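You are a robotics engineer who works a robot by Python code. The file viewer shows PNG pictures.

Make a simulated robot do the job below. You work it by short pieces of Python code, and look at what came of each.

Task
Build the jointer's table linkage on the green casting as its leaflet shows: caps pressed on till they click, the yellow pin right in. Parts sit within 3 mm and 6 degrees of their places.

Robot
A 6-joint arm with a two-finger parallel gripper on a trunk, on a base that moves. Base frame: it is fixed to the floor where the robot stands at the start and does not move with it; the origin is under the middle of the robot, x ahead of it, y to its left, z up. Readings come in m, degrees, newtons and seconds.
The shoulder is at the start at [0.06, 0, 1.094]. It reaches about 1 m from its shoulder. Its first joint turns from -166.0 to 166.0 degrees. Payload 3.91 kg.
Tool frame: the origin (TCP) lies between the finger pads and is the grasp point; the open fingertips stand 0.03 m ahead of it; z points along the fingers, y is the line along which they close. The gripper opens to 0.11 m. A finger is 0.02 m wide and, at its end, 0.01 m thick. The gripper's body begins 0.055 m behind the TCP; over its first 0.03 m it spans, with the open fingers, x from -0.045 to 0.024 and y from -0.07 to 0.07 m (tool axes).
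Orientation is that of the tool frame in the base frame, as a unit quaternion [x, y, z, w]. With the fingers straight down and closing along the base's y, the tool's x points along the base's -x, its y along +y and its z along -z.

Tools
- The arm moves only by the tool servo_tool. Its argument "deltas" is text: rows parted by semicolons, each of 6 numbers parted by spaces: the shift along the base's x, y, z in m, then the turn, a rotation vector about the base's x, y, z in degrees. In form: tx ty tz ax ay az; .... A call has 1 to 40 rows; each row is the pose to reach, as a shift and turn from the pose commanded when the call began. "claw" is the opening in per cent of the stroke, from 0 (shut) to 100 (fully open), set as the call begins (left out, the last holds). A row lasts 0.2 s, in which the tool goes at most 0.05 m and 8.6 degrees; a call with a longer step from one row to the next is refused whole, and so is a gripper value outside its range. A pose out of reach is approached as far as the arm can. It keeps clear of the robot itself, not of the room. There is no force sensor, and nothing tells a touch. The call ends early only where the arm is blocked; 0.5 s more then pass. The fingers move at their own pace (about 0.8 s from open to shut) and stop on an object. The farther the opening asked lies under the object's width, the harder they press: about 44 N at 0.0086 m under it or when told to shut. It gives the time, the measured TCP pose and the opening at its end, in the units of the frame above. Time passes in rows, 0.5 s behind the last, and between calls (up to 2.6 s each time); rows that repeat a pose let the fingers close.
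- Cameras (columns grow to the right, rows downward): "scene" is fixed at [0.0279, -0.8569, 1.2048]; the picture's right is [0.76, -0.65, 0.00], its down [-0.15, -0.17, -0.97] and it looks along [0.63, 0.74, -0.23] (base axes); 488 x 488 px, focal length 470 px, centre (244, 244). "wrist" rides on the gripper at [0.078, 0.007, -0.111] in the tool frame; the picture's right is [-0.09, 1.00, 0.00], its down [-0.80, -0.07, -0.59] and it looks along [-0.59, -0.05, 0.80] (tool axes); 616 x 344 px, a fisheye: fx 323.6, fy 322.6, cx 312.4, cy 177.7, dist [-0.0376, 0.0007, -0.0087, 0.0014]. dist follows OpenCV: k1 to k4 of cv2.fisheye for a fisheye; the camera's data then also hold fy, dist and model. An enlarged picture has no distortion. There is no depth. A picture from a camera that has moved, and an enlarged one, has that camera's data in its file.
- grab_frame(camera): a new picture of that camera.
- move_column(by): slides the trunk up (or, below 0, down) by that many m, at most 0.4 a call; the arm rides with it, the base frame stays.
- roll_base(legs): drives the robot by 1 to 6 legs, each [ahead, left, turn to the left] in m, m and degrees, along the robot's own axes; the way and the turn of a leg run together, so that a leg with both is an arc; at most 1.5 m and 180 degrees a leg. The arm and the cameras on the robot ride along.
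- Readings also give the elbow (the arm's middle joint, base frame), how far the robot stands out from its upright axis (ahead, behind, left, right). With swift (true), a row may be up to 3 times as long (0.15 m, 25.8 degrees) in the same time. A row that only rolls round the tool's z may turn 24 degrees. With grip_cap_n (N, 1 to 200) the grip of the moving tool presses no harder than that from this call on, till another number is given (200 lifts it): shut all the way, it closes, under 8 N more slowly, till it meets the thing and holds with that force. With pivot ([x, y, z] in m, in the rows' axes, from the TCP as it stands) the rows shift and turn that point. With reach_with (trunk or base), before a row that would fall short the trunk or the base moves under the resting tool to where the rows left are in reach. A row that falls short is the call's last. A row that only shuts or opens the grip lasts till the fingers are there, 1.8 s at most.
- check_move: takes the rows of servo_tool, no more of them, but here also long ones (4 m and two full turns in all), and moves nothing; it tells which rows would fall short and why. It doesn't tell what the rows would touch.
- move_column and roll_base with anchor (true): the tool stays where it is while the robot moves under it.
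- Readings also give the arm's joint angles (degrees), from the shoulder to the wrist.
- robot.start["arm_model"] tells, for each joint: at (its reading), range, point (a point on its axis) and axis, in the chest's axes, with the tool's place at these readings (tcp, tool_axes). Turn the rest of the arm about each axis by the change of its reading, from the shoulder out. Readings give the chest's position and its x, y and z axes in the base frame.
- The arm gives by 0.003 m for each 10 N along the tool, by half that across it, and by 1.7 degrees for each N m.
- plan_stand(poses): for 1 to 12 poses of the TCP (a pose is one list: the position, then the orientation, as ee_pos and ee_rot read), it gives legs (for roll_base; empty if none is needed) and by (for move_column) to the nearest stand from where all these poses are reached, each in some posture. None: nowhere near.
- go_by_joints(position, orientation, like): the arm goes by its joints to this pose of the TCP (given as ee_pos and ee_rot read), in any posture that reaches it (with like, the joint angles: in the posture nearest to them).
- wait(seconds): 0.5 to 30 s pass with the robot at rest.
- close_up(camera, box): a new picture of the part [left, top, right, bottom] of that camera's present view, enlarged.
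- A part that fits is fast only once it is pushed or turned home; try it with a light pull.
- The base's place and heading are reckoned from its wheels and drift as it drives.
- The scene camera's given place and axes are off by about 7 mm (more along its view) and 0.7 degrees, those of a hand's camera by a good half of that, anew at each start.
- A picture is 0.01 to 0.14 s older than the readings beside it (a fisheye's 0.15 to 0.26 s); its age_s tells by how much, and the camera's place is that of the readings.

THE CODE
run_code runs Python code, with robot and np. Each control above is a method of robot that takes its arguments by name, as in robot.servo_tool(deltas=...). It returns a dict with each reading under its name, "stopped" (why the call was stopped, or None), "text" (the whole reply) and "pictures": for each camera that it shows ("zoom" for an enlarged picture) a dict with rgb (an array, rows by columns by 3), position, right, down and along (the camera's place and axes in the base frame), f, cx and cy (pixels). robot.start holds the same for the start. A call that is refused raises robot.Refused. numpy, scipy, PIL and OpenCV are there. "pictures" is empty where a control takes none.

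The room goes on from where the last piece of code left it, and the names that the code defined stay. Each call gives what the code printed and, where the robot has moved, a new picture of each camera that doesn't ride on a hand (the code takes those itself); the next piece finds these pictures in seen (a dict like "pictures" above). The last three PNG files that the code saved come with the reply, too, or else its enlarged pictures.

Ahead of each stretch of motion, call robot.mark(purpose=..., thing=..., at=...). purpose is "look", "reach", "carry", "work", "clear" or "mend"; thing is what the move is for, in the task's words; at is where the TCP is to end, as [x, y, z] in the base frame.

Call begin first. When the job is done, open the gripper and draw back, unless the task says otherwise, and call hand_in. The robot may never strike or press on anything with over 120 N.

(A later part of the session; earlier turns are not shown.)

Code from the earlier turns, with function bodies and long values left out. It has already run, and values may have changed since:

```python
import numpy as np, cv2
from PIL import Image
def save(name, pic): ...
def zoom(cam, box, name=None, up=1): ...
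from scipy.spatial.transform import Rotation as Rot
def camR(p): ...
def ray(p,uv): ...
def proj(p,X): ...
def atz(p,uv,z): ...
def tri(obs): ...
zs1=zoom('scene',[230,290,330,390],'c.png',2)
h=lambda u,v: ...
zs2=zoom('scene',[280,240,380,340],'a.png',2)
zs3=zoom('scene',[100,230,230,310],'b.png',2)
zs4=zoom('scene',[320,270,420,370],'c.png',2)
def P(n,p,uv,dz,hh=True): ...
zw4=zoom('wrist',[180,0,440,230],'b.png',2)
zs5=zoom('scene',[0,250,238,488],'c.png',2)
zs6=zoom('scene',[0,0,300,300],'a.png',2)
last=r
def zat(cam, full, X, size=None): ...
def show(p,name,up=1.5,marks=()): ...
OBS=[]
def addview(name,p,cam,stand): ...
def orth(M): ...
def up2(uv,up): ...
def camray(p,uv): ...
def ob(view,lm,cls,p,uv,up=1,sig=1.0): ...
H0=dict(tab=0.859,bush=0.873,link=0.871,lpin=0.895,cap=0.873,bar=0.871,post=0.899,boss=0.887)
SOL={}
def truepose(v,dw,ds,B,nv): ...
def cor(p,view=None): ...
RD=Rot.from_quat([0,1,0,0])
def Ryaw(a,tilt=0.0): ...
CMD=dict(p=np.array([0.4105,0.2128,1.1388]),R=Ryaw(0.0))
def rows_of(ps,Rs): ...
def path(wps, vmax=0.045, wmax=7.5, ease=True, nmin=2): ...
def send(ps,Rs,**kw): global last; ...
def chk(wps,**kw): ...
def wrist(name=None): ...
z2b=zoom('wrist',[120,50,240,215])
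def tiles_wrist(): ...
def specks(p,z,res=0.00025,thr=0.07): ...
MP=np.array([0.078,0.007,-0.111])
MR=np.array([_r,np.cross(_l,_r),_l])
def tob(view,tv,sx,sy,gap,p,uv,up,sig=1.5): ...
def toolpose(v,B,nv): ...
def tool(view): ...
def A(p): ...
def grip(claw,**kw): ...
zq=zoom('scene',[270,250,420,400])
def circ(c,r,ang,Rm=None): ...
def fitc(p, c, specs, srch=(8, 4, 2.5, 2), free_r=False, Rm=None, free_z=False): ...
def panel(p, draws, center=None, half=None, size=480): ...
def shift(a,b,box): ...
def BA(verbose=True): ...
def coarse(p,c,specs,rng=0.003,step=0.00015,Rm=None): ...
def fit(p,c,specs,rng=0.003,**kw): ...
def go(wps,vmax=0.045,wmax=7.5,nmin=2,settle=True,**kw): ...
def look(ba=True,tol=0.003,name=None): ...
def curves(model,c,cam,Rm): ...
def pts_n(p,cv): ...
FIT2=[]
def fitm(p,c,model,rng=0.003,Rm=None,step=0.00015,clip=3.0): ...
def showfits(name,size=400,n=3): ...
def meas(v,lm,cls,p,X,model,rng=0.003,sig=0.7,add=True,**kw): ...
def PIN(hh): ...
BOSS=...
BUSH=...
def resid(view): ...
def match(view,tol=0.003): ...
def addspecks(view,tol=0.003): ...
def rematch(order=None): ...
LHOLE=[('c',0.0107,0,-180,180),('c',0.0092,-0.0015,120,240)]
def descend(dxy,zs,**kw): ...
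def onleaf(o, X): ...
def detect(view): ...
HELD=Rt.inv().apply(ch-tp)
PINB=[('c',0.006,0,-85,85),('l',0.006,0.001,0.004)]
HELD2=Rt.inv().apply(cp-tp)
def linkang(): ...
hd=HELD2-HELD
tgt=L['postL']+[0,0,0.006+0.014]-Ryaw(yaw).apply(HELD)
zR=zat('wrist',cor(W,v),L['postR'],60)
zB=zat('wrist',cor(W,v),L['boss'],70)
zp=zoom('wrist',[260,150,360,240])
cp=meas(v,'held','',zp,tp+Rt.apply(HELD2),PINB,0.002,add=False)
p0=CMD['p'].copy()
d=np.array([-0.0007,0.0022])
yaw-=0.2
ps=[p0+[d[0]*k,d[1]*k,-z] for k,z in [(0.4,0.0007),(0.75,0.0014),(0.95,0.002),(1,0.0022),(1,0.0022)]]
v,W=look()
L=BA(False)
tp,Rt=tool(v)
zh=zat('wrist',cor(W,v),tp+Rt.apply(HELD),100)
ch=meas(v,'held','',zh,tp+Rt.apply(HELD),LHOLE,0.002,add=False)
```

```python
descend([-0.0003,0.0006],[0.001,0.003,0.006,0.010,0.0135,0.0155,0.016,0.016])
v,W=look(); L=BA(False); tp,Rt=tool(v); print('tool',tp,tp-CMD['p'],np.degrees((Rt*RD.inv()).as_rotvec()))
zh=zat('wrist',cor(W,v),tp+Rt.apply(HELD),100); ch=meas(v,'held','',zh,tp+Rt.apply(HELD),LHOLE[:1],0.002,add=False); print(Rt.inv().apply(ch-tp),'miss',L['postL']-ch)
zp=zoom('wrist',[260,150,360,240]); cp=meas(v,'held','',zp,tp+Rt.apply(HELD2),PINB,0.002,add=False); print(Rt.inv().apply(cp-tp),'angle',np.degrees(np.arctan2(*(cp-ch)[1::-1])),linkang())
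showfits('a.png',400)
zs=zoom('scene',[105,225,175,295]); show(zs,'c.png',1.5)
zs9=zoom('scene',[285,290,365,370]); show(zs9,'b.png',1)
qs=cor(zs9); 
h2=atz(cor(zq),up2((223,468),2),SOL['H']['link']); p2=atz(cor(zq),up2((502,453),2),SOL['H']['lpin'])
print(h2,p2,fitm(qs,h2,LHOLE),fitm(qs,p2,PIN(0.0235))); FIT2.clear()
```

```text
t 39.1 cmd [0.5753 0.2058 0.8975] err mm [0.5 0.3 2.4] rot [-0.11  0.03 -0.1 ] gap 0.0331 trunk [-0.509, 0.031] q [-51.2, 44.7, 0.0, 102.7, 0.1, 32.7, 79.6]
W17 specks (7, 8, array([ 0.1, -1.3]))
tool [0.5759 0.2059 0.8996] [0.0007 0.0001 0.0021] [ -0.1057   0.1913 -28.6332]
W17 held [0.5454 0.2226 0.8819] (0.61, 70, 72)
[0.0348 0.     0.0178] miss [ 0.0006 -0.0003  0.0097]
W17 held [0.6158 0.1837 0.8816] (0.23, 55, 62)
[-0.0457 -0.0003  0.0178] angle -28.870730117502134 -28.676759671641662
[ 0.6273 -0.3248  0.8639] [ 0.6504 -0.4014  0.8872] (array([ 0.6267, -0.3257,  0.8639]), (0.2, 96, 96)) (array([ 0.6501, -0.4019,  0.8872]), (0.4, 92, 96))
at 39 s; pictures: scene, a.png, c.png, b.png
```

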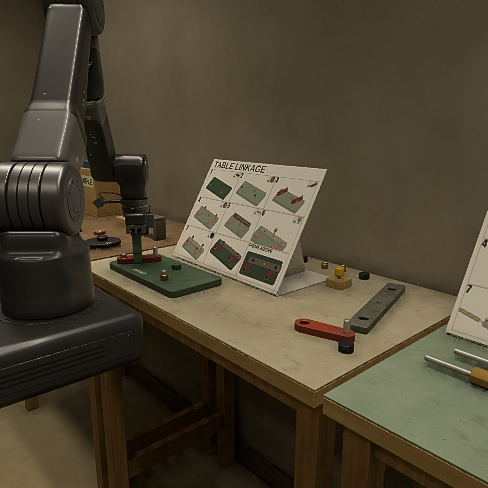

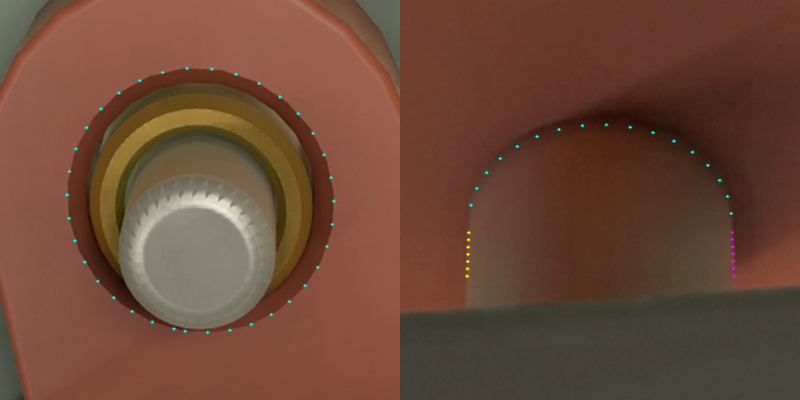

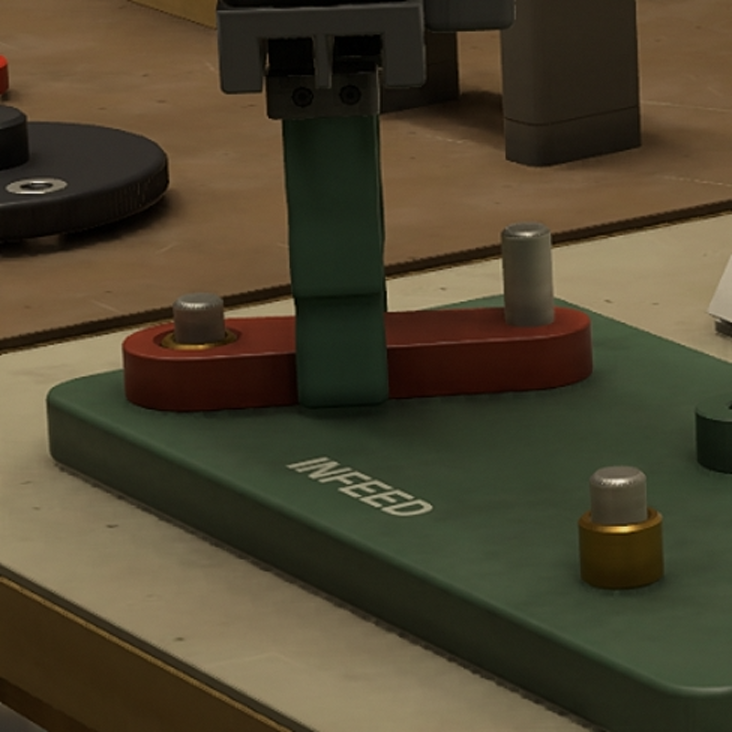

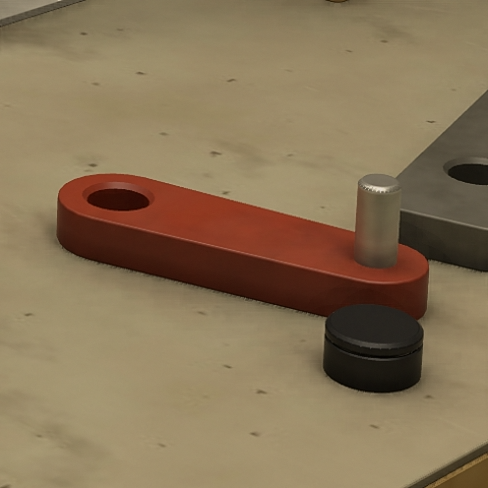

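```python
hole2=np.array([0.6267,-0.3257,SOL['H']['link']]); pin2=np.array([0.6501,-0.4019])
u=pin2-hole2[:2]; u/=np.linalg.norm(u); ang=np.degrees(np.arctan2(u[1],u[0])); print(ang)
robot.mark(purpose='clear', thing='red link', at=(CMD['p']+[0,0,0.05]).tolist())
grip(47)
OFF=np.array([0.0015,0.0003,-0.0002])
tgt=np.r_[hole2[:2]+0.035*u,0.8828]; p0=CMD['p'].copy()
robot.mark(purpose='reach', thing='red link', at=tgt.tolist())
go([(p0+[0,0,0.04],None),(p0+[0.003,-0.05,0.068],Ryaw(-31)),([0.62,-0.24,0.962],Ryaw(-64)),(A(tgt)+[-0.001,0.004,0.045],Ryaw(ang)),(A(tgt),Ryaw(ang))])
v,W=look(name='b.png'); L=BA(False)
tp,Rt=tool(v); print('tool',tp,tp-CMD['p'],np.degrees((Rt*RD.inv()).as_rotvec()))
zh=zat('wrist',cor(W,v),hole2,100); ch=meas(v,'held','',zh,hole2,LHOLE,0.004,add=False); print(Rt.inv().apply(ch-tp))
zp=zoom('wrist',[260,150,360,240]); cp=meas(v,'held','',zp,ch+Rt.apply([-0.08,0,0]),PINB,add=False); print(Rt.inv().apply(cp-tp))
showfits('a.png',300)
```

```text
-72.92897870868093
t 39.9 cmd [0.5753 0.2058 0.8975] err mm [ 0.8  1.7 -0.3] rot [-0.11  0.03 -0.1 ] gap 0.0512 trunk [-0.509, 0.031] q [-51.2, 44.8, 0.0, 102.7, 0.1, 32.5, 79.7]
t 44.4 cmd [ 0.6355 -0.3595  0.883 ] err mm [ 0.3 -1.4  0. ] rot [-0.18  0.14 -0.24] gap 0.0512 trunk [-0.509, 0.031] q [28.6, 49.4, 0.0, 95.4, -0.4, 35.2, 44.7]
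W18 specks (15, 30, array([ 1.5, -1.8]))
tool [ 0.6369 -0.3606  0.8833] [ 0.0014 -0.0011  0.0003] [ -0.2084   0.0269 -73.1162]
W18 held [ 0.6266 -0.3251  0.8639] (0.59, 96, 96)
[0.0369 0.0005 0.0193]
W18 held [ 0.6496 -0.4022  0.864 ] (0.31, 47, 62)
[-0.0435  0.0002  0.0193]
at 44 s; pictures: scene, b.png, a.png
```

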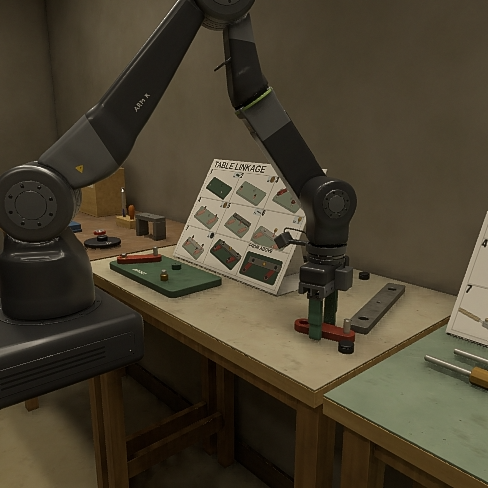

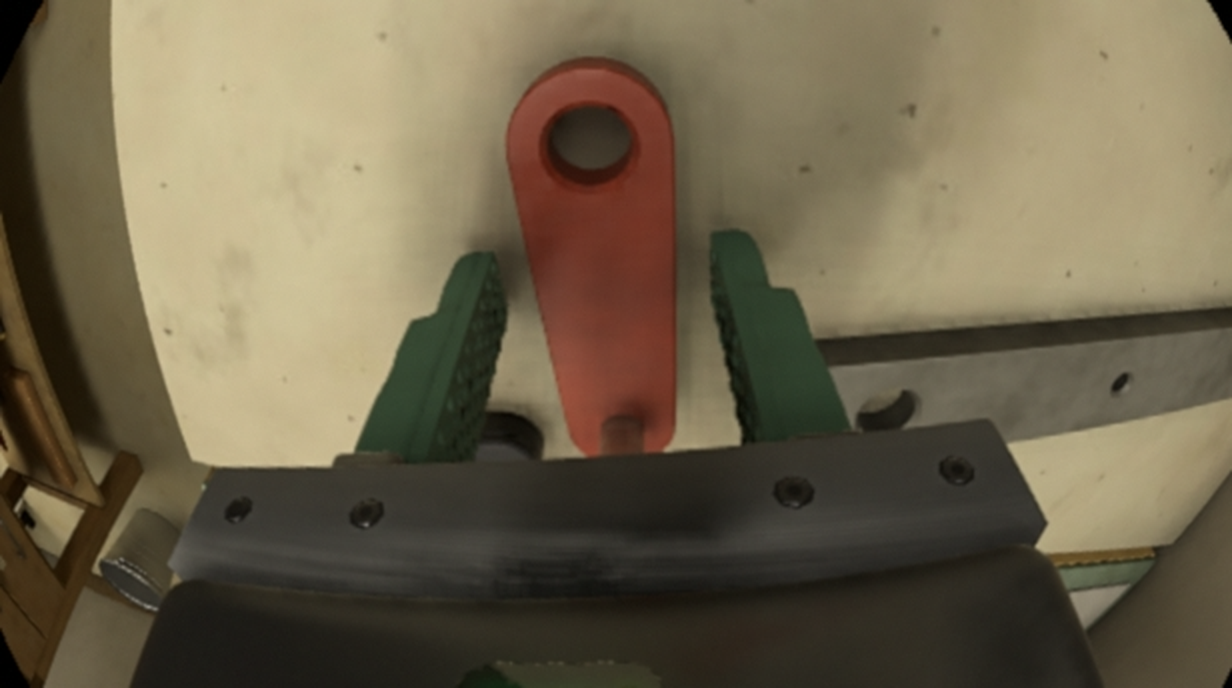

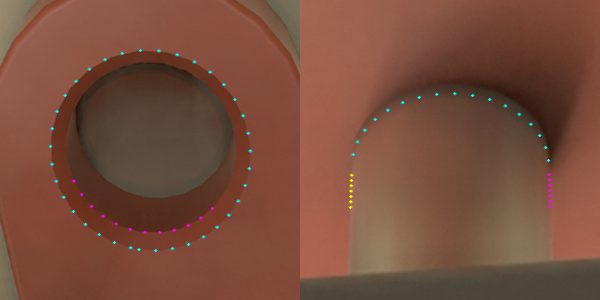

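```python
zwall=zoom('wrist',[500,190,616,306]); show(zwall,'c.png',1.2); zwall_c=cor(zwall,v)
grip(0)
v,W=look(); L=BA(False); tp,Rt=tool(v); print('tool',tp,tp-CMD['p'],np.degrees((Rt*RD.inv()).as_rotvec()))
zh=zat('wrist',cor(W,v),hole2,100); ch=meas(v,'held','',zh,hole2,LHOLE,add=False); HELD=Rt.inv().apply(ch-tp); print(HELD)
zp=zoom('wrist',[260,150,360,240]); cp=meas(v,'held','',zp,ch+Rt.apply([-0.08,0,0]),PINB,0.002,add=False); HELD2=Rt.inv().apply(cp-tp); print(HELD2); FIT2.clear()
hd=HELD2-HELD; yaw=linkang()-np.degrees(np.arctan2(hd[1],-hd[0]))+0.1; print(yaw)
OFF=np.array([0.0004,0.0007,0.0005])
tgt=L['postR']+[0,0,0.005+0.014]-Ryaw(yaw).apply(HELD); print(tgt)
robot.mark(purpose='carry', thing='red link', at=tgt.tolist())
p0=CMD['p'].copy()
go([(p0+[0,0.003,0.04],None),([0.615,-0.25,0.96],Ryaw(-60)),([0.585,-0.04,0.962],Ryaw(yaw-3)),(A(tgt)+[0,-0.003,0.018],Ryaw(yaw)),(A(tgt),Ryaw(yaw))],vmax=0.04)
v,W=look(name='b.png'); L=BA(False); tp,Rt=tool(v); print('tool',tp,tp-CMD['p'],np.degrees((Rt*RD.inv()).as_rotvec()))
zh=zat('wrist',cor(W,v),tp+Rt.apply(HELD),100); ch=meas(v,'held','',zh,tp+Rt.apply(HELD),LHOLE,0.002,add=False); print(Rt.inv().apply(ch-tp),'miss',L['postR']-ch)
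zp=zoom('wrist',[260,150,360,240]); cp=meas(v,'held','',zp,tp+Rt.apply(HELD2),PINB,0.002,add=False); print(Rt.inv().apply(cp-tp),'angle',np.degrees(np.arctan2(*(cp-ch)[1::-1])),linkang())
meas(v,'postR','post',zh,L['postR'],[('f',0.006,0.0015,0,90,270)],0.0015,add=False)
showfits('a.png',300)
```

```text
t 45.6 cmd [ 0.6355 -0.3595  0.883 ] err mm [0.4 0.7 0.1] rot [-0.14  0.39 -0.24] gap 0.0332 trunk [-0.509, 0.031] q [28.6, 49.5, 0.0, 95.4, -0.3, 35.3, 44.7]
W19 specks (27, 29, array([-1.4,  1.2]))
tool [ 0.6367 -0.3588  0.8828] [ 0.0012  0.0006 -0.0002] [ -0.2116   0.2281 -73.1023]
W19 held [ 0.6263 -0.3252  0.8639] (0.59, 96, 96)
[ 0.0351 -0.      0.0189]
W19 held [ 0.6497 -0.4026  0.8638] (0.31, 51, 62)
[-0.0456 -0.0002  0.0189]
-28.49949312536572
[0.5812 0.0159 0.9295]
t 49.4 cmd [0.5808 0.0152 0.929 ] err mm [ 0.7  0.5 -0.4] rot [0.03 0.11 0.01] gap 0.0332 trunk [-0.509, 0.031] q [-27.9, 34.7, 0.0, 117.6, 0.0, 27.6, 56.4]
W20 specks (11, 12, array([-0.1,  1.7]))
tool [0.5825 0.0173 0.9292] [0.0017 0.0021 0.0002] [  0.0352  -0.0057 -28.6065]
W20 held [0.5516 0.0341 0.9103] (0.5, 96, 96)
[ 0.0351 -0.      0.0189] miss [-0.0013 -0.0016 -0.0187]
W20 held [ 0.6217 -0.0042  0.9103] (0.2, 58, 62)
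[-0.0447 -0.0001  0.0189] angle -28.648655471146746 -28.69832832526171
W20 postR [0.5503 0.0324 0.8916] (0.2, 36, 36)
at 49 s; pictures: scene, c.png, b.png, a.png
```

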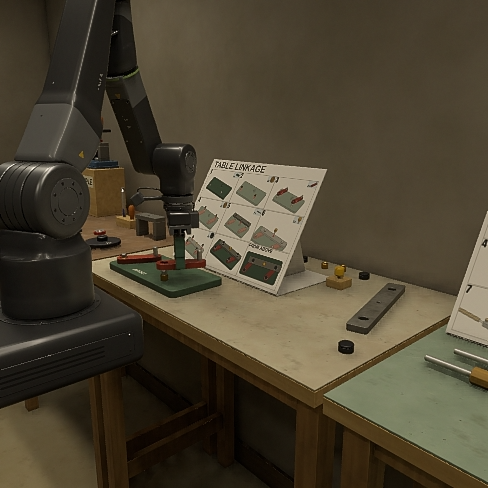

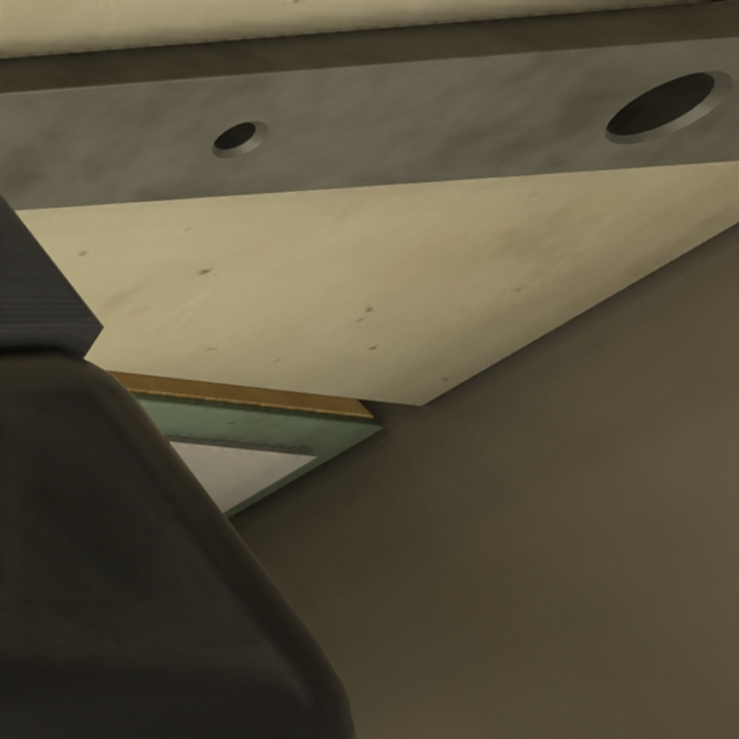

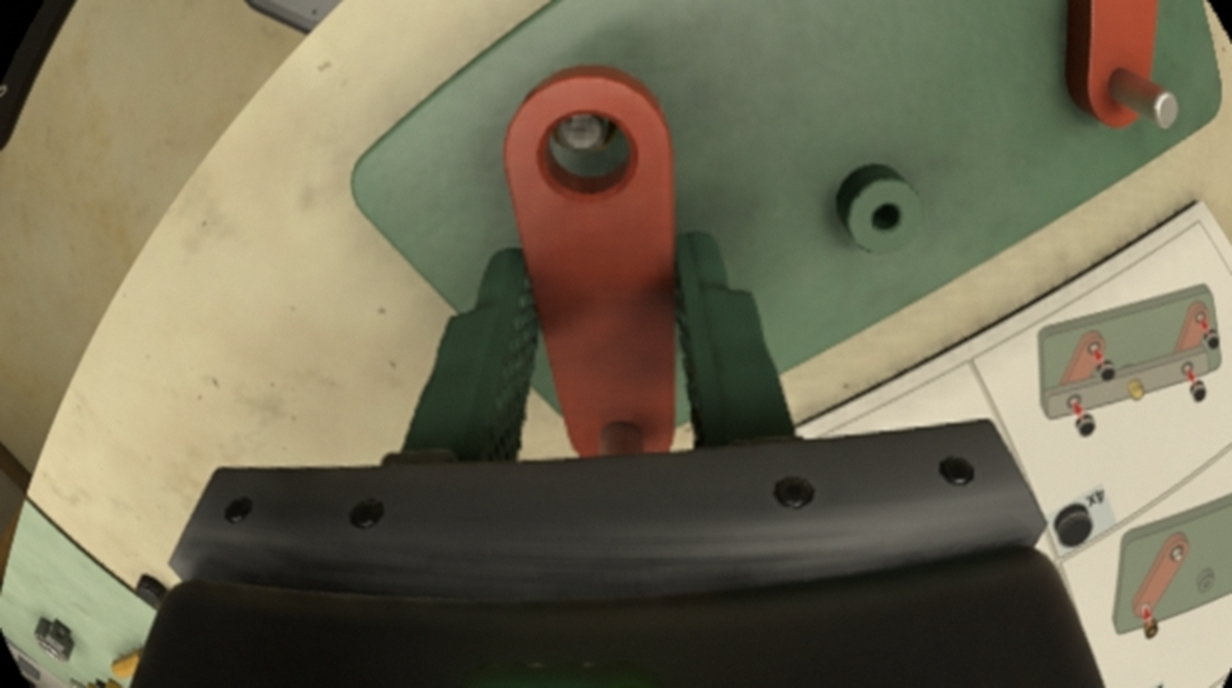

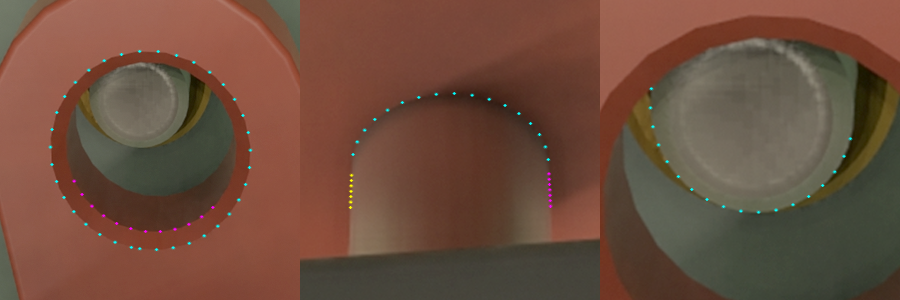

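```python
H0['pin2']=0.905
zB=zat('wrist',cor(W,v),L['boss'],80); meas(v,'boss','boss',zB,L['boss'],BOSS,0.002)
lv=L['boss'][:2]-(L['postL'][:2]+L['postR'][:2])/2
X=np.r_[L['postL'][:2]+lv,0.905]; zl=zat('wrist',cor(W,v),X-[0,0,0.012],70); meas(v,'pinL','pin2',zl,X,PIN(0.0235),0.003)
showfits('a.png',300)
robot.mark(purpose='carry', thing='red link', at=(tp+[-0.0013,-0.0016,-0.029]).tolist())
descend([-0.0004,-0.0006],[0.002,0.006,0.011,0.0135,0.0143,0.0143])
v,W=look(); L=BA(False); tp,Rt=tool(v); print('tool',tp,tp-CMD['p'],np.degrees((Rt*RD.inv()).as_rotvec()))
zh=zat('wrist',cor(W,v),tp+Rt.apply(HELD),100); ch=meas(v,'held','',zh,tp+Rt.apply(HELD),LHOLE,0.002,add=False); print(Rt.inv().apply(ch-tp),'miss',L['postR']-ch)
meas(v,'postR','post',zh,L['postR'],[('f',0.006,0.0015,0,90,270)],0.0015,add=False)
zl=zat('wrist',cor(W,v),X-[0,0,0.012],70); meas(v,'pinL','pin2',zl,X,PIN(0.0235),0.003)
showfits('b.png',300)
```

```text
W20 boss [0.6181 0.0889 0.8813] (0.43, 147, 188)
W20 pinL [0.6156 0.1842 0.905 ] (0.59, 95, 96)
t 50.7 cmd [0.5804 0.0146 0.9147] err mm [ 1.4  0.1 -0.6] rot [0.03 0.11 0.01] gap 0.0332 trunk [-0.509, 0.031] q [-27.8, 37.0, 0.0, 118.1, 0.0, 24.8, 56.3]
W21 specks (11, 11, array([ 0.4, -1.2]))
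tool [0.5818 0.0147 0.9155] [0.0014 0.0001 0.0007] [  0.0402   0.0349 -28.6038]
W21 held [0.5509 0.0315 0.8966] (0.57, 96, 96)
[ 0.0351 -0.      0.0189] miss [-0.0007  0.001  -0.005 ]
W21 postR [0.5503 0.0324 0.8916] (0.17, 35, 36)
W21 pinL [0.6157 0.1842 0.905 ] (0.41, 91, 96)
at 51 s; pictures: scene, a.png, b.png
```

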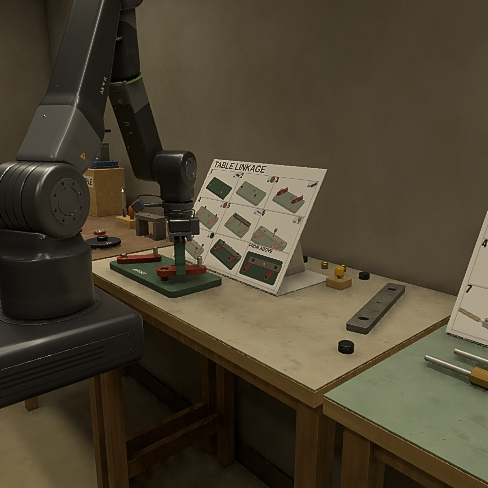

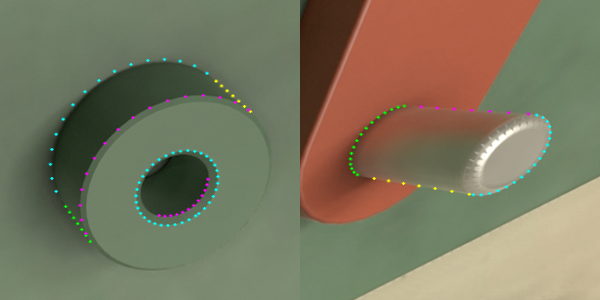

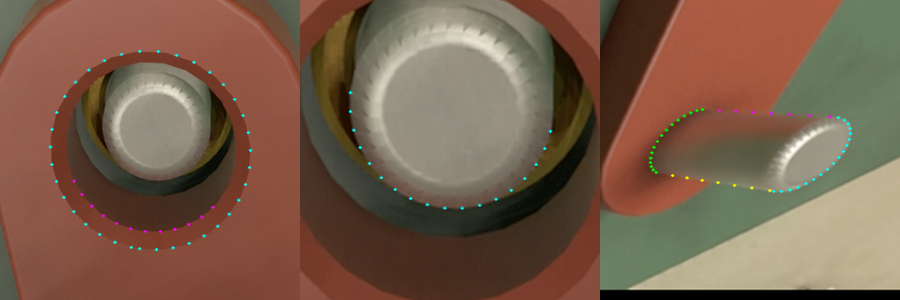

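```python
descend([-0.0006,0.0009],[0.0006,0.002,0.005,0.010,0.0135,0.0155,0.016,0.016])
v,W=look(); L=BA(False); tp,Rt=tool(v); print('tool',tp,tp-CMD['p'],np.degrees((Rt*RD.inv()).as_rotvec()))
zh=zat('wrist',cor(W,v),tp+Rt.apply(HELD),100); ch=meas(v,'held','',zh,tp+Rt.apply(HELD),LHOLE[:1],0.002,add=False); print(Rt.inv().apply(ch-tp),'miss',L['postR']-ch)
zp=zoom('wrist',[260,150,360,240]); cp=meas(v,'held','',zp,tp+Rt.apply(HELD2),PINB,0.002,add=False); print(Rt.inv().apply(cp-tp),'angle',np.degrees(np.arctan2(*(cp-ch)[1::-1])),linkang())
showfits('a.png',300)
ZT=SOL['H']['tab']
print('table back', atz(zwall_c,up2((423,405),1.2),ZT), atz(zwall_c,up2((738,223),1.2),ZT), atz(cor(zs4),up2((976,160),2),ZT), atz(cor(zs2),up2((272,163),2),ZT))
print('wall-floor', atz(cor(zw4,'W0'),h(400,900),0), atz(cor(zw4,'W0'),h(200,920),0), atz(cor(zs5),h(305,337),0), atz(cor(zs5),h(600,575),0))
LR=atz(cor(zs1),h(457,66),ZT); LLc=atz(cor(zs3),h(551,388),ZT); print('leaflet bottom',LR,LLc,'stand',atz(cor(zs2),h(248,302),ZT+0.003),atz(cor(zs2),h(250,288),ZT+0.003),atz(cor(zs2),h(476,356),ZT+0.003),atz(cor(zs2),h(448,395),ZT+0.003))
zl1=zoom('scene',[290,145,350,205]); show(zl1,'b.png',1.5); zl2=zoom('scene',[275,215,345,285]); show(zl2,'c.png',1.5)
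```

```text
t 52.4 cmd [0.5798 0.0155 0.8987] err mm [1.6 1.8 0.8] rot [-0.08  0.14  0.01] gap 0.0332 trunk [-0.509, 0.031] q [-28.0, 39.5, 0.0, 118.2, -0.1, 22.4, 56.7]
W22 specks (9, 9, array([-0. ,  0.1]))
tool [0.5812 0.0157 0.9007] [0.0014 0.0002 0.002 ] [ -0.1105   0.0989 -28.6361]
W22 held [0.5503 0.0325 0.8818] (0.76, 72, 72)
[ 0.0351 -0.      0.0189] miss [-0.0001 -0.      0.0098]
W22 held [ 0.6208 -0.0061  0.8817] (0.34, 49, 62)
[-0.0452 -0.0001  0.0189] angle -28.698249301400022 -28.699501403989153
table back [ 1.0073 -0.4595  0.8499] [ 1.0054 -0.3594  0.8499] [ 1.0054 -0.3357  0.8499] [0.9961 0.0021 0.8499]
wall-floor [ 0.9806 -0.041   0.    ] [ 0.9876 -0.2911  0.    ] [0.9415 1.8032 0.    ] [0.959  0.9502 0.    ]
leaflet bottom [ 0.7053 -0.173   0.8499] [0.7049 0.2455 0.8499] stand [ 0.8838 -0.0917  0.8529] [ 0.8933 -0.0837  0.8529] [ 0.8941 -0.1589  0.8529] [ 0.8651 -0.1744  0.8529]
at 52 s; pictures: scene, a.png, b.png, c.png
```

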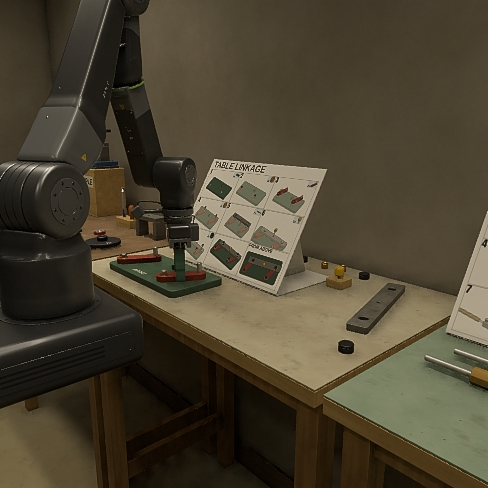

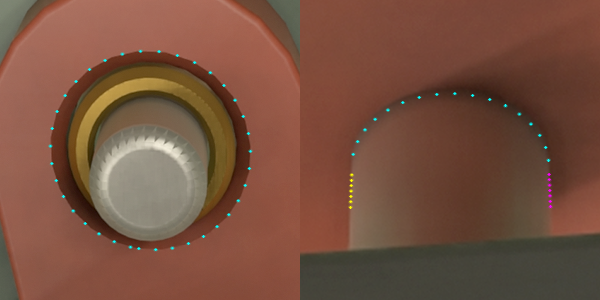

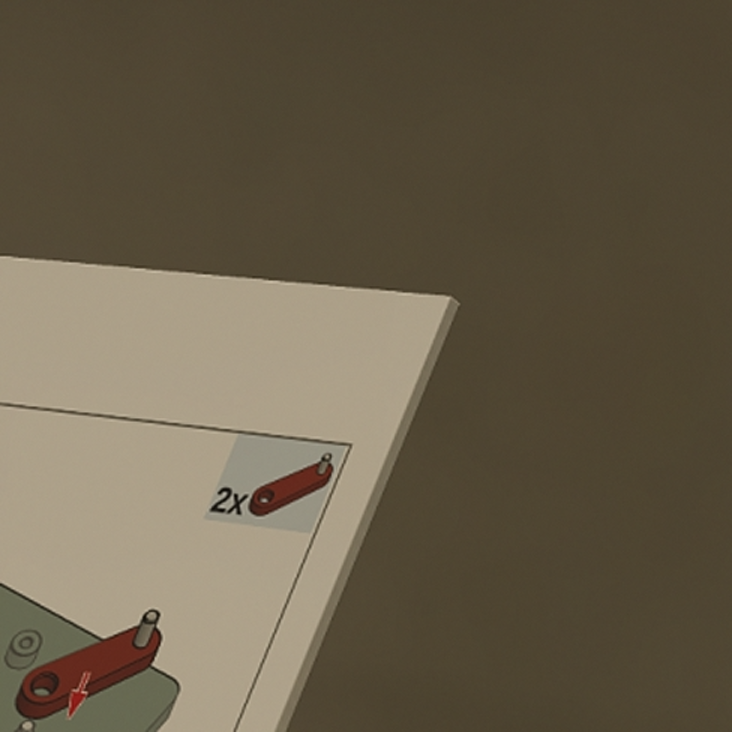

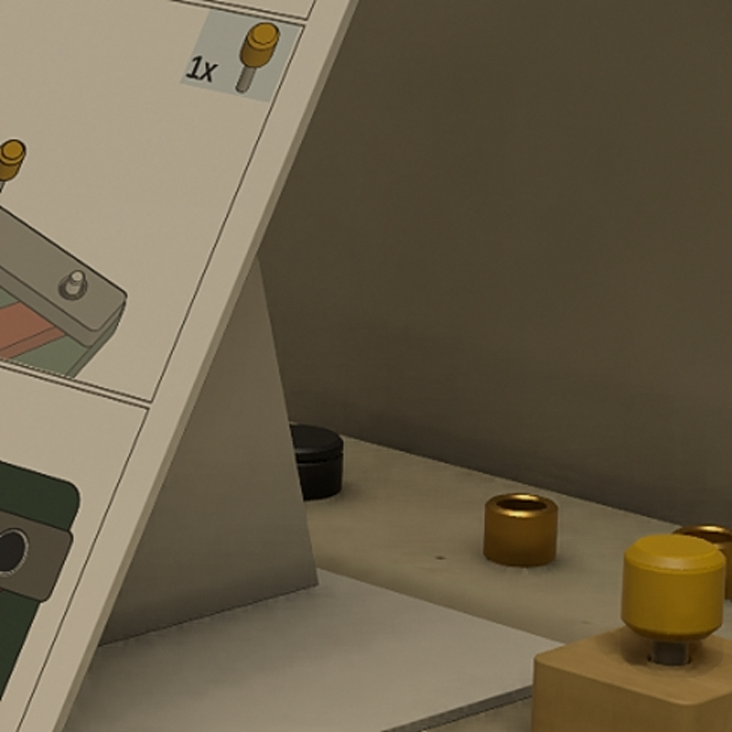

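```python
def aty(p,uv,y):
    o,d=ray(p,uv); return o+d*(y-o[1])/d[1]
print('top corner front',aty(cor(zl1),up2((451,296),1.5),-0.173),'back',aty(cor(zl1),up2((460,303),1.5),-0.173))
print('edge',aty(cor(zl2),up2((260,250),1.5),-0.173),aty(cor(zl2),up2((68,731),1.5),-0.173))
print('top left',aty(cor(zs6),up2((696,518),2),0.2455))
print('gusset',aty(cor(zl2),up2((318,585),1.5),-0.0917),aty(cor(zl2),up2((259,256),1.5),-0.0917),atz(cor(zl2),up2((102,645),1.5),ZT+0.003))
print('caphid',atz(cor(zl2),up2((310,437),1.5),0.863), fitm(cor(zl2),L['bushC'],BUSH[:1]+[('l',0.009,-0.001,-0.013),('c',0.009,-0.013,-80,80)])); FIT2.clear()
AM=robot.start['arm_model']
def fk(q):
    # frames of the links in chest axes: list of (R,t) mapping the start posture to this one
    R=np.eye(3); t=np.zeros(3); out=[]
    for i in range(7):
        if i!=2:
            Q=Rot.from_rotvec(np.array(AM['axis'][i])/np.linalg.norm(AM['axis'][i])*np.radians(q[i]-AM['at'][i])).as_matrix(); p=np.array(AM['point'][i])
            t=t+R@(p-Q@p); R=R@Q
        out.append((R.copy(),t.copy()))
    return out
def joints(q,chest):
    F=fk(q); g=lambda i,p: chest+F[i][0]@np.array(p)+F[i][1]
    return dict(sh=g(1,AM['point'][1]),el=g(3,AM['point'][3]),fr=g(4,AM['point'][4]),wr=g(5,AM['point'][5]),tcp=g(6,AM['tcp']),ax5=F[5][0]@np.array(AM['axis'][5]),ax4=F[4][0]@np.array(AM['axis'][4]),R=F[6][0]@np.array(AM['tool_axes']).T)
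J=joints(last['joint angles'],np.array(last['chest position'])); print(J,last['ee_pos'],last['elbow'])
za=zoom('scene',[90,60,250,280]); im=cv2.resize(za['rgb'],None,fx=2.2,fy=2.2,interpolation=cv2.INTER_CUBIC); im=(255*(im/255.)**0.55).astype(np.uint8)
for k in ['el','fr','wr','tcp']:
    u=proj(cor(za),J[k])*2.2; cv2.circle(im,(int(u[0]),int(u[1])),4,(255,0,0),-1)
Image.fromarray(im).save('a.png')
```

```text
top corner front [ 0.8529 -0.173   1.1145] back [ 0.8555 -0.173   1.1131]
edge [ 0.7722 -0.173   0.968 ] [ 0.7187 -0.173   0.8738]
top left [0.8514 0.2455 1.1149]
gusset [ 0.8839 -0.0917  0.8528] [ 0.8595 -0.0917  0.9382] [ 0.8107 -0.0915  0.8529]
caphid [ 0.9532 -0.0247  0.863 ] (array([ 0.947 , -0.1009,  0.8637]), (0.5, 98, 132))
{'sh': array([ 0.2643, -0.0796,  1.0944]), 'el': array([0.4718, 0.0304, 1.458 ]), 'fr': array([0.4696, 0.0294, 1.3324]), 'wr': array([0.5822, 0.0157, 1.1061]), 'tcp': array([0.5819, 0.0156, 0.9011]), 'ax5': array([-0.4709,  0.8822,  0.0001]), 'ax4': array([ 0.3349,  0.1789, -0.9251]), 'R': array([[-0.8779,  0.4788, -0.0014],
       [ 0.4788,  0.8779, -0.0007],
       [ 0.0009, -0.0013, -1.    ]])} [0.5814, 0.0173, 0.8995] [0.4705, 0.0311, 1.4575]
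at 52 s; pictures: a.png
```

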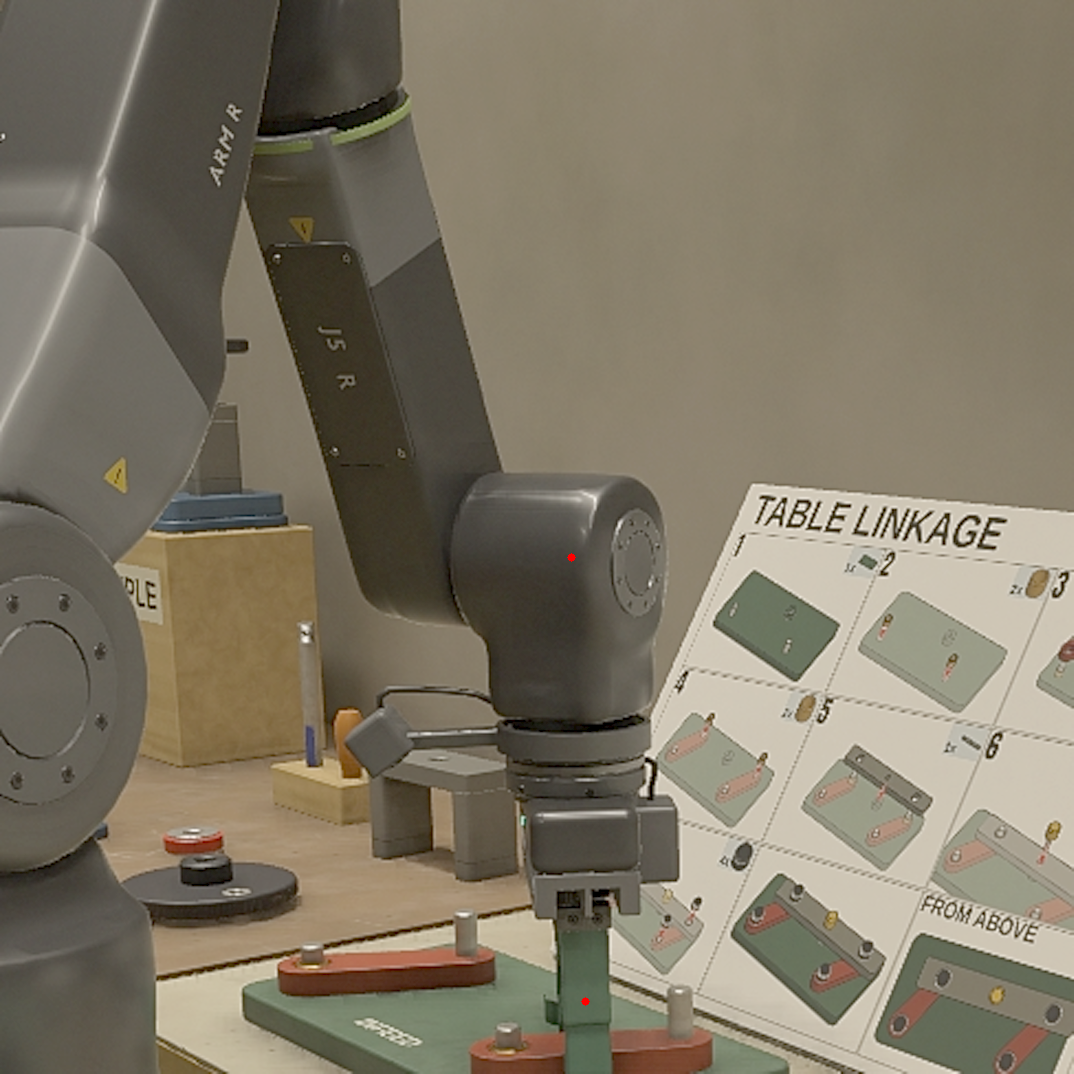

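```python
CAP=[('f',0.013,0.001,0,90,270),('l',0.013,-0.001,-0.013),('c',0.013,-0.013,-80,80)]
print(fitm(cor(zl2),[0.950,-0.025,0.863],[('f',0.013,0.001,0,90,180),('l',0.013,-0.001,-0.013,(1,)),('c',0.013,-0.013,0,85)],0.008)); print(fitm(cor(zs2),L['capF'],CAP)); print(fitm(cor(z2b,'W2'),L['capN'],CAP)); showfits('a.png',300)
def boxpts(lo,hi,st=0.008):
    ax=[np.linspace(a,b,max(2,int(np.ceil((b-a)/st))+1)) for a,b in zip(lo,hi)]; G=np.stack(np.meshgrid(*ax,indexing='ij'),-1).reshape(-1,3)
    m=((G==np.array(lo))|(G==np.array(hi))).any(1); return G[m]
def cylpts(r,z0,z1,st=0.008):
    a=np.linspace(0,2*np.pi,int(2*np.pi*r/st)+1)[:-1]; z=np.linspace(z0,z1,int(abs(z1-z0)/st)+2)
    P_=[np.c_[r*np.cos(a),r*np.sin(a),0*a+zz] for zz in z]+[np.c_[r*k*np.cos(a),r*k*np.sin(a),0*a+zz] for zz in (z0,z1) for k in (0.35,0.7)]; return np.concatenate(P_)
def handparts(gap):
    g=gap/2; cam=boxpts([-0.015,-0.015,-0.028],[0.015,0.015,0.002])@MR+MP
    return dict(fing=np.concatenate([boxpts([-0.01,g,0.008],[0.01,g+0.01,0.03],0.005),boxpts([-0.01,-g-0.01,0.008],[0.01,-g,0.03],0.005),boxpts([-0.011,g,-0.055],[0.011,g+0.016,0.008]),boxpts([-0.011,-g-0.016,-0.055],[0.011,-g,0.008])]),
      body=boxpts([-0.024,-0.065,-0.105],[0.024,0.065,-0.055]), box=boxpts([-0.045,-0.03,-0.108],[-0.024,0.03,-0.066]), neck=cylpts(0.037,-0.2,-0.105),
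      cam=np.concatenate([cam,boxpts([0.03,-0.004,-0.147],[0.092,0.014,-0.118])]))
_h=cylpts(0.04,-0.038,0.036); HOUS=np.c_[_h[:,0],_h[:,2],_h[:,1]]
_f=cylpts(0.035,0.036,0.094); FORE=np.concatenate([np.c_[_f[:,0],_f[:,2],_f[:,1]],boxpts([-0.035,0.036,-0.25],[0.035,0.094,0.0])])
def sdbox(P_,c,hf,R=None):
    q=P_-c
    if R is not None: q=q@R
    d=np.abs(q)-hf; return np.linalg.norm(np.maximum(d,0),axis=1)+np.minimum(d.max(1),0)
def sdtri(P_,tri_,y,hy):
    p=P_[:,[0,2]]; dm=np.full(len(p),9.); ins=np.ones(len(p),bool)
    for a,b in zip(tri_,np.roll(tri_,-1,0)):
        e=b-a; w=p-a; t=np.clip(w@e/(e@e),0,1); dm=np.minimum(dm,np.linalg.norm(w-t[:,None]*e,axis=1)); ins&=(e[0]*w[:,1]-e[1]*w[:,0])>0
    d2=np.where(ins,-dm,dm); dy=np.abs(P_[:,1]-y)-hy
    return np.hypot(np.maximum(d2,0),np.maximum(dy,0))+np.minimum(np.maximum(d2,dy),0)
_lb=np.array([0.7065,0.036,0.851]); _lt=np.array([0.8545,0.036,1.114]); _u=(_lt-_lb)/np.linalg.norm(_lt-_lb); _LR=np.c_[np.cross([0,1,0],_u),[0,1,0],_u]
GT=np.array([[0.707,0.853],[0.884,0.853],[0.825,1.06]])
WALL=[0.997]
ENV=dict(wall=lambda P_: WALL[0]-0.026*P_[:,1]-P_[:,0],
 board=lambda P_: sdbox(P_,(_lb+_lt)/2,np.array([0.002,0.2095,np.linalg.norm(_lt-_lb)/2]),_LR),
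 gus=lambda P_: np.minimum(sdtri(P_,GT,-0.090,0.002),sdtri(P_,GT,0.163,0.002)),
 plate=lambda P_: sdbox(P_,np.array([0.8,0.036,0.8515]),np.array([0.095,0.21,0.0015])))
def cylsd(c,r,z1): return lambda P_: (lambda a,b: np.hypot(np.maximum(a,0),np.maximum(b,0))+np.minimum(np.maximum(a,b),0))(np.linalg.norm(P_[:,:2]-np.array(c)[:2],axis=1)-r,P_[:,2]-z1)
print('block',atz(cor(zs2),h(590,490),ZT),atz(cor(zs2),h(448,446),ZT),atz(cor(zs2),h(698,454),ZT))
for zt in (0.895,0.9,0.905): print(atz(cor(zs2),h(580,271),zt))
print(atz(cor(zs2),h(576,370),ZT+0.02))
AX=[np.array(a)/max(1e-9,np.linalg.norm(a)) for a in AM['axis']]; PT=[np.array(p) for p in AM['point']]; TA=np.array(AM['tool_axes']).T; TA=orth(TA)
def rotm(a,t):
    K=np.array([[0,-a[2],a[1]],[a[2],0,-a[0]],[-a[1],a[0],0]]); return np.eye(3)+np.sin(t)*K+(1-np.cos(t))*K@K
IDX=[0,1,3,4,5,6]; QLO=np.array([r_[0] for r_ in AM['range']]); QHI=np.array([r_[1] for r_ in AM['range']])
def fk2(q):
    R=np.eye(3); t=np.zeros(3); ax=[];pt=[]
    for i in IDX:
        ax.append(R@AX[i]); pt.append(R@PT[i]+t); Q=rotm(AX[i],np.radians(q[i]-AM['at'][i])); t=t+R@(PT[i]-Q@PT[i]); R=R@Q
    return R@np.array(AM['tcp'])+t,R@TA,np.array(ax),np.array(pt)
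def ik(p,Rm,q0,chest):
    q=np.array(q0,float); p=np.array(p)-chest
    for it in range(60):
        tp_,R_,ax,pt=fk2(q); e=np.r_[p-tp_,0.3*Rot.from_matrix(Rm@R_.T).as_rotvec()]
        if np.linalg.norm(e)<2e-5: return q,True
        J_=np.r_[np.cross(ax,tp_-pt).T,0.3*ax.T]; dq=np.degrees(J_.T@np.linalg.solve(J_@J_.T+1e-5*np.eye(6),e)); dq*=min(1,20/np.abs(dq).max()); q[IDX]+=dq
        q[3]=max(q[3],QLO[3])
    return q,False
def clear(p,Rm,q,chest,gap=0.035,env=None,detail=False):
    _,_,ax,pt=fk2(q); wr=p-Rm[:,2]*0.205; a5=ax[4]; a4=ax[3]; parts={k:p+v@Rm.T for k,v in HP(gap).items()}
    Fm=np.c_[np.cross(a5,a4),a5,a4]; parts['hous']=wr+HOUS@Fm.T; parts['fore']=wr+FORE@Fm.T; res={}
    for ke,fn in (env or ENV).items():
        for kp,P_ in parts.items(): res[kp,ke]=fn(P_).min()
    for kp,P_ in parts.items():
        if kp!='fing': res[kp,'table']=P_[:,2].min()-0.85
    o=sorted(res.items(),key=lambda x:x[1])
    return [(k[0]+'/'+k[1],round(float(v)*1000)) for k,v in o[:3]] if detail else o[0][1]
from functools import lru_cache
HP=lru_cache(None)(handparts)
def gpose(c,psi,tau,over=False,s=0.002,zc=0.0025,z0=0.85):
    Rm=(Ryaw(psi-180,tau) if over else Ryaw(psi,-tau)); f_=np.array([np.cos(np.radians(psi)),np.sin(np.radians(psi)),0]); M=Rm.as_matrix()
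    corner=np.array([-0.01 if over else 0.01,0,0.03])
    return np.r_[c[0],c[1],z0+zc]-f_*s-M@corner,Rm
print(ik(last['ee_pos'],Rot.from_quat(last['ee_rot']).as_matrix(),last['joint angles'],np.array(last['chest position'])))
```

```text
(array([ 0.9496, -0.0219,  0.863 ]), (0.39, 46, 49))
(array([ 0.955 , -0.2175,  0.8631]), (0.39, 96, 96))
(array([ 0.617 , -0.427 ,  0.8631]), (0.41, 96, 96))
block [ 0.8441 -0.2346  0.8499] [ 0.8428 -0.1934  0.8499] [ 0.8836 -0.235   0.8499]
[ 0.8602 -0.2159  0.895 ]
[ 0.847  -0.2262  0.9   ]
[ 0.8337 -0.2365  0.905 ]
[ 0.8626 -0.2144  0.8699]
(array([-28.3145,  39.7832,   0.    , 118.1804,  -0.1263,  22.2073,  56.921 ]), True)
at 52 s; pictures: a.png
```

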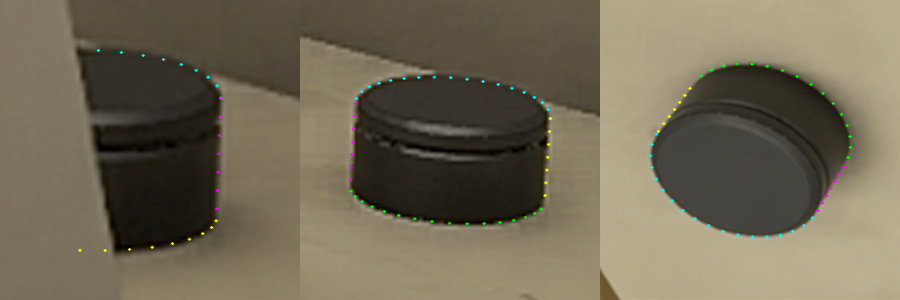

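```python
import time
TG=dict(D=np.array([0.961,-0.148]),C=np.array([0.947,-0.101]),capF=np.array([0.955,-0.2175]),capH=np.array([0.9496,-0.022]))
YP=np.array([0.8626,-0.2144])
def envfor(skip=()):
    e=dict(ENV); e['ypin']=cylsd(YP,0.012,0.895); e['block']=lambda P_: sdbox(P_,np.r_[YP,0.86],np.array([0.023,0.023,0.01]))
    for k,c in TG.items():
        if k not in skip: e[k]=cylsd(c,0.013 if 'cap' in k else 0.009,0.864)
    return e
def inlim(q): return all(QLO[i]+1<=q[i]<=QHI[i]-1 for i in IDX)
def seed(p,Rm,chest,flip=False):
    wr=p-Rm[:,2]*0.205-chest-[0.06,0,0]; az=np.degrees(np.arctan2(wr[1],wr[0])); yw=np.degrees(np.arctan2(-Rm[0,1],Rm[1,1]))
    return np.array([-az-6,60,0,70,0,50,(az+6-yw+180)%360-180])
def scan(name,chest,skip,gap,psis,taus,overs=(False,True),top=5):
    out=[]; env=envfor(skip)
    for over in overs:
        for psi in psis:
            for tau in taus:
                p,R=gpose(TG[name],psi,tau,over,s=0.002 if tau>=10 else 0.013); Rm=R.as_matrix(); q,ok=ik(p,Rm,seed(p,Rm,chest),chest); q[6]=(q[6]+180)%360-180
                if ok and inlim(q): out.append((clear(p,Rm,q,chest,gap,env),over,psi,tau,q.round(0),clear(p,Rm,q,chest,gap,env,True)))
    out.sort(key=lambda x:-x[0])
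    for ov in overs:
        for o in [o for o in out if o[1]==ov][:top]: print(name,chest,o[1:4],o[4],o[5])
    return out
t0=time.time()
for ch in ([0.202,-0.08,1.094],[0.29,-0.15,1.094]):
    ch=np.array(ch)
    scan('D',ch,('D',),0.032,range(20,91,10),(15,25,35,45,55),top=3)
    scan('C',ch,('D','C'),0.032,range(20,91,10),(15,25,35,45,55),top=3)
    print(time.time()-t0)
```

```text
D [ 0.202 -0.08   1.094] (False, 50, 45) [ 14.  67.   0.  55.  56.  50. -99.] [('fore/board', 12), ('fing/wall', 12), ('fing/C', 12)]
D [ 0.202 -0.08   1.094] (False, 30, 55) [  16.   65.    0.   67.   85.   36. -115.] [('cam/block', 9), ('cam/table', 11), ('body/ypin', 12)]
D [ 0.202 -0.08   1.094] (False, 50, 55) [  18.   69.    0.   56.   69.   54. -111.] [('body/ypin', 9), ('cam/table', 11), ('cam/block', 13)]
D [ 0.202 -0.08   1.094] (True, 50, 45) [14. 67.  0. 55. 56. 50. 81.] [('box/ypin', 6), ('fore/board', 12), ('fing/wall', 12)]
D [ 0.202 -0.08   1.094] (True, 60, 55) [18. 72.  0. 49. 63. 64. 69.] [('body/ypin', 5), ('box/block', 9), ('box/ypin', 10)]
D [ 0.202 -0.08   1.094] (True, 60, 45) [15. 70.  0. 49. 52. 60. 78.] [('body/wall', 4), ('fing/wall', 11), ('box/ypin', 12)]
C [ 0.202 -0.08   1.094] (False, 70, 45) [  12.   70.    0.   49.   51.   64. -106.] [('fore/board', 1), ('body/wall', 6), ('cam/ypin', 10)]
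C [ 0.202 -0.08   1.094] (False, 40, 15) [ -1.  65.   0.  56.  13.  48. -47.] [('fore/board', 0), ('body/wall', 5), ('box/wall', 13)]
C [ 0.202 -0.08   1.094] (False, 70, 55) [  15.   72.    0.   48.   61.   69. -114.] [('cam/block', 0), ('cam/table', 11), ('body/wall', 11)]
C [ 0.202 -0.08   1.094] (True, 50, 55) [14. 67.  0. 62. 73. 51. 66.] [('box/ypin', 4), ('body/gus', 7), ('box/block', 12)]
C [ 0.202 -0.08   1.094] (True, 60, 55) [15. 70.  0. 55. 66. 60. 66.] [('box/ypin', 4), ('box/block', 12), ('neck/ypin', 14)]
C [ 0.202 -0.08   1.094] (True, 70, 55) [15. 72.  0. 48. 61. 69. 66.] [('box/ypin', 4), ('box/block', 11), ('body/wall', 11)]
2.694873094558716
D [ 0.29  -0.15   1.094] (False, 30, 45) [   9.   56.    0.   83.   85.   26. -114.] [('fing/C', 13), ('hous/board', 14), ('fing/wall', 17)]
D [ 0.29  -0.15   1.094] (False, 50, 45) [  11.   59.    0.   76.   67.   42. -112.] [('fing/wall', 12), ('fing/C', 12), ('body/wall', 16)]
D [ 0.29  -0.15   1.094] (False, 40, 45) [  10.   58.    0.   80.   75.   34. -112.] [('fing/C', 12), ('fing/wall', 14), ('cam/ypin', 19)]
D [ 0.29  -0.15   1.094] (True, 30, 45) [ 9. 56.  0. 83. 85. 26. 66.] [('box/ypin', 9), ('fing/C', 13), ('hous/board', 14)]
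D [ 0.29  -0.15   1.094] (True, 40, 45) [10. 58.  0. 80. 75. 34. 68.] [('box/ypin', 9), ('fing/C', 12), ('fing/wall', 14)]
D [ 0.29  -0.15   1.094] (True, 50, 45) [11. 59.  0. 76. 67. 42. 68.] [('box/ypin', 6), ('fing/wall', 12), ('fing/C', 12)]
C [ 0.29  -0.15   1.094] (False, 70, 45) [   7.   61.    0.   71.   59.   54. -116.] [('body/wall', 6), ('cam/ypin', 10), ('fore/board', 10)]
C [ 0.29  -0.15   1.094] (False, 70, 55) [  11.   64.    0.   70.   68.   60. -126.] [('cam/block', 0), ('cam/table', 11), ('body/wall', 11)]
C [ 0.29  -0.15   1.094] (False, 80, 55) [  11.   67.    0.   64.   62.   68. -125.] [('body/wall', -1), ('fore/wall', 2), ('cam/table', 11)]
C [ 0.29  -0.15   1.094] (True, 70, 45) [ 7. 61.  0. 71. 59. 54. 64.] [('body/wall', 6), ('fore/board', 10), ('fing/plate', 21)]
C [ 0.29  -0.15   1.094] (True, 50, 55) [11. 61.  0. 81. 86. 46. 49.] [('box/ypin', 4), ('body/gus', 7), ('box/block', 12)]
C [ 0.29  -0.15   1.094] (True, 60, 55) [11. 62.  0. 76. 76. 53. 53.] [('box/ypin', 4), ('box/block', 12), ('neck/ypin', 14)]
5.489190340042114
at 52 s; pictures: none, as the robot has not moved
```

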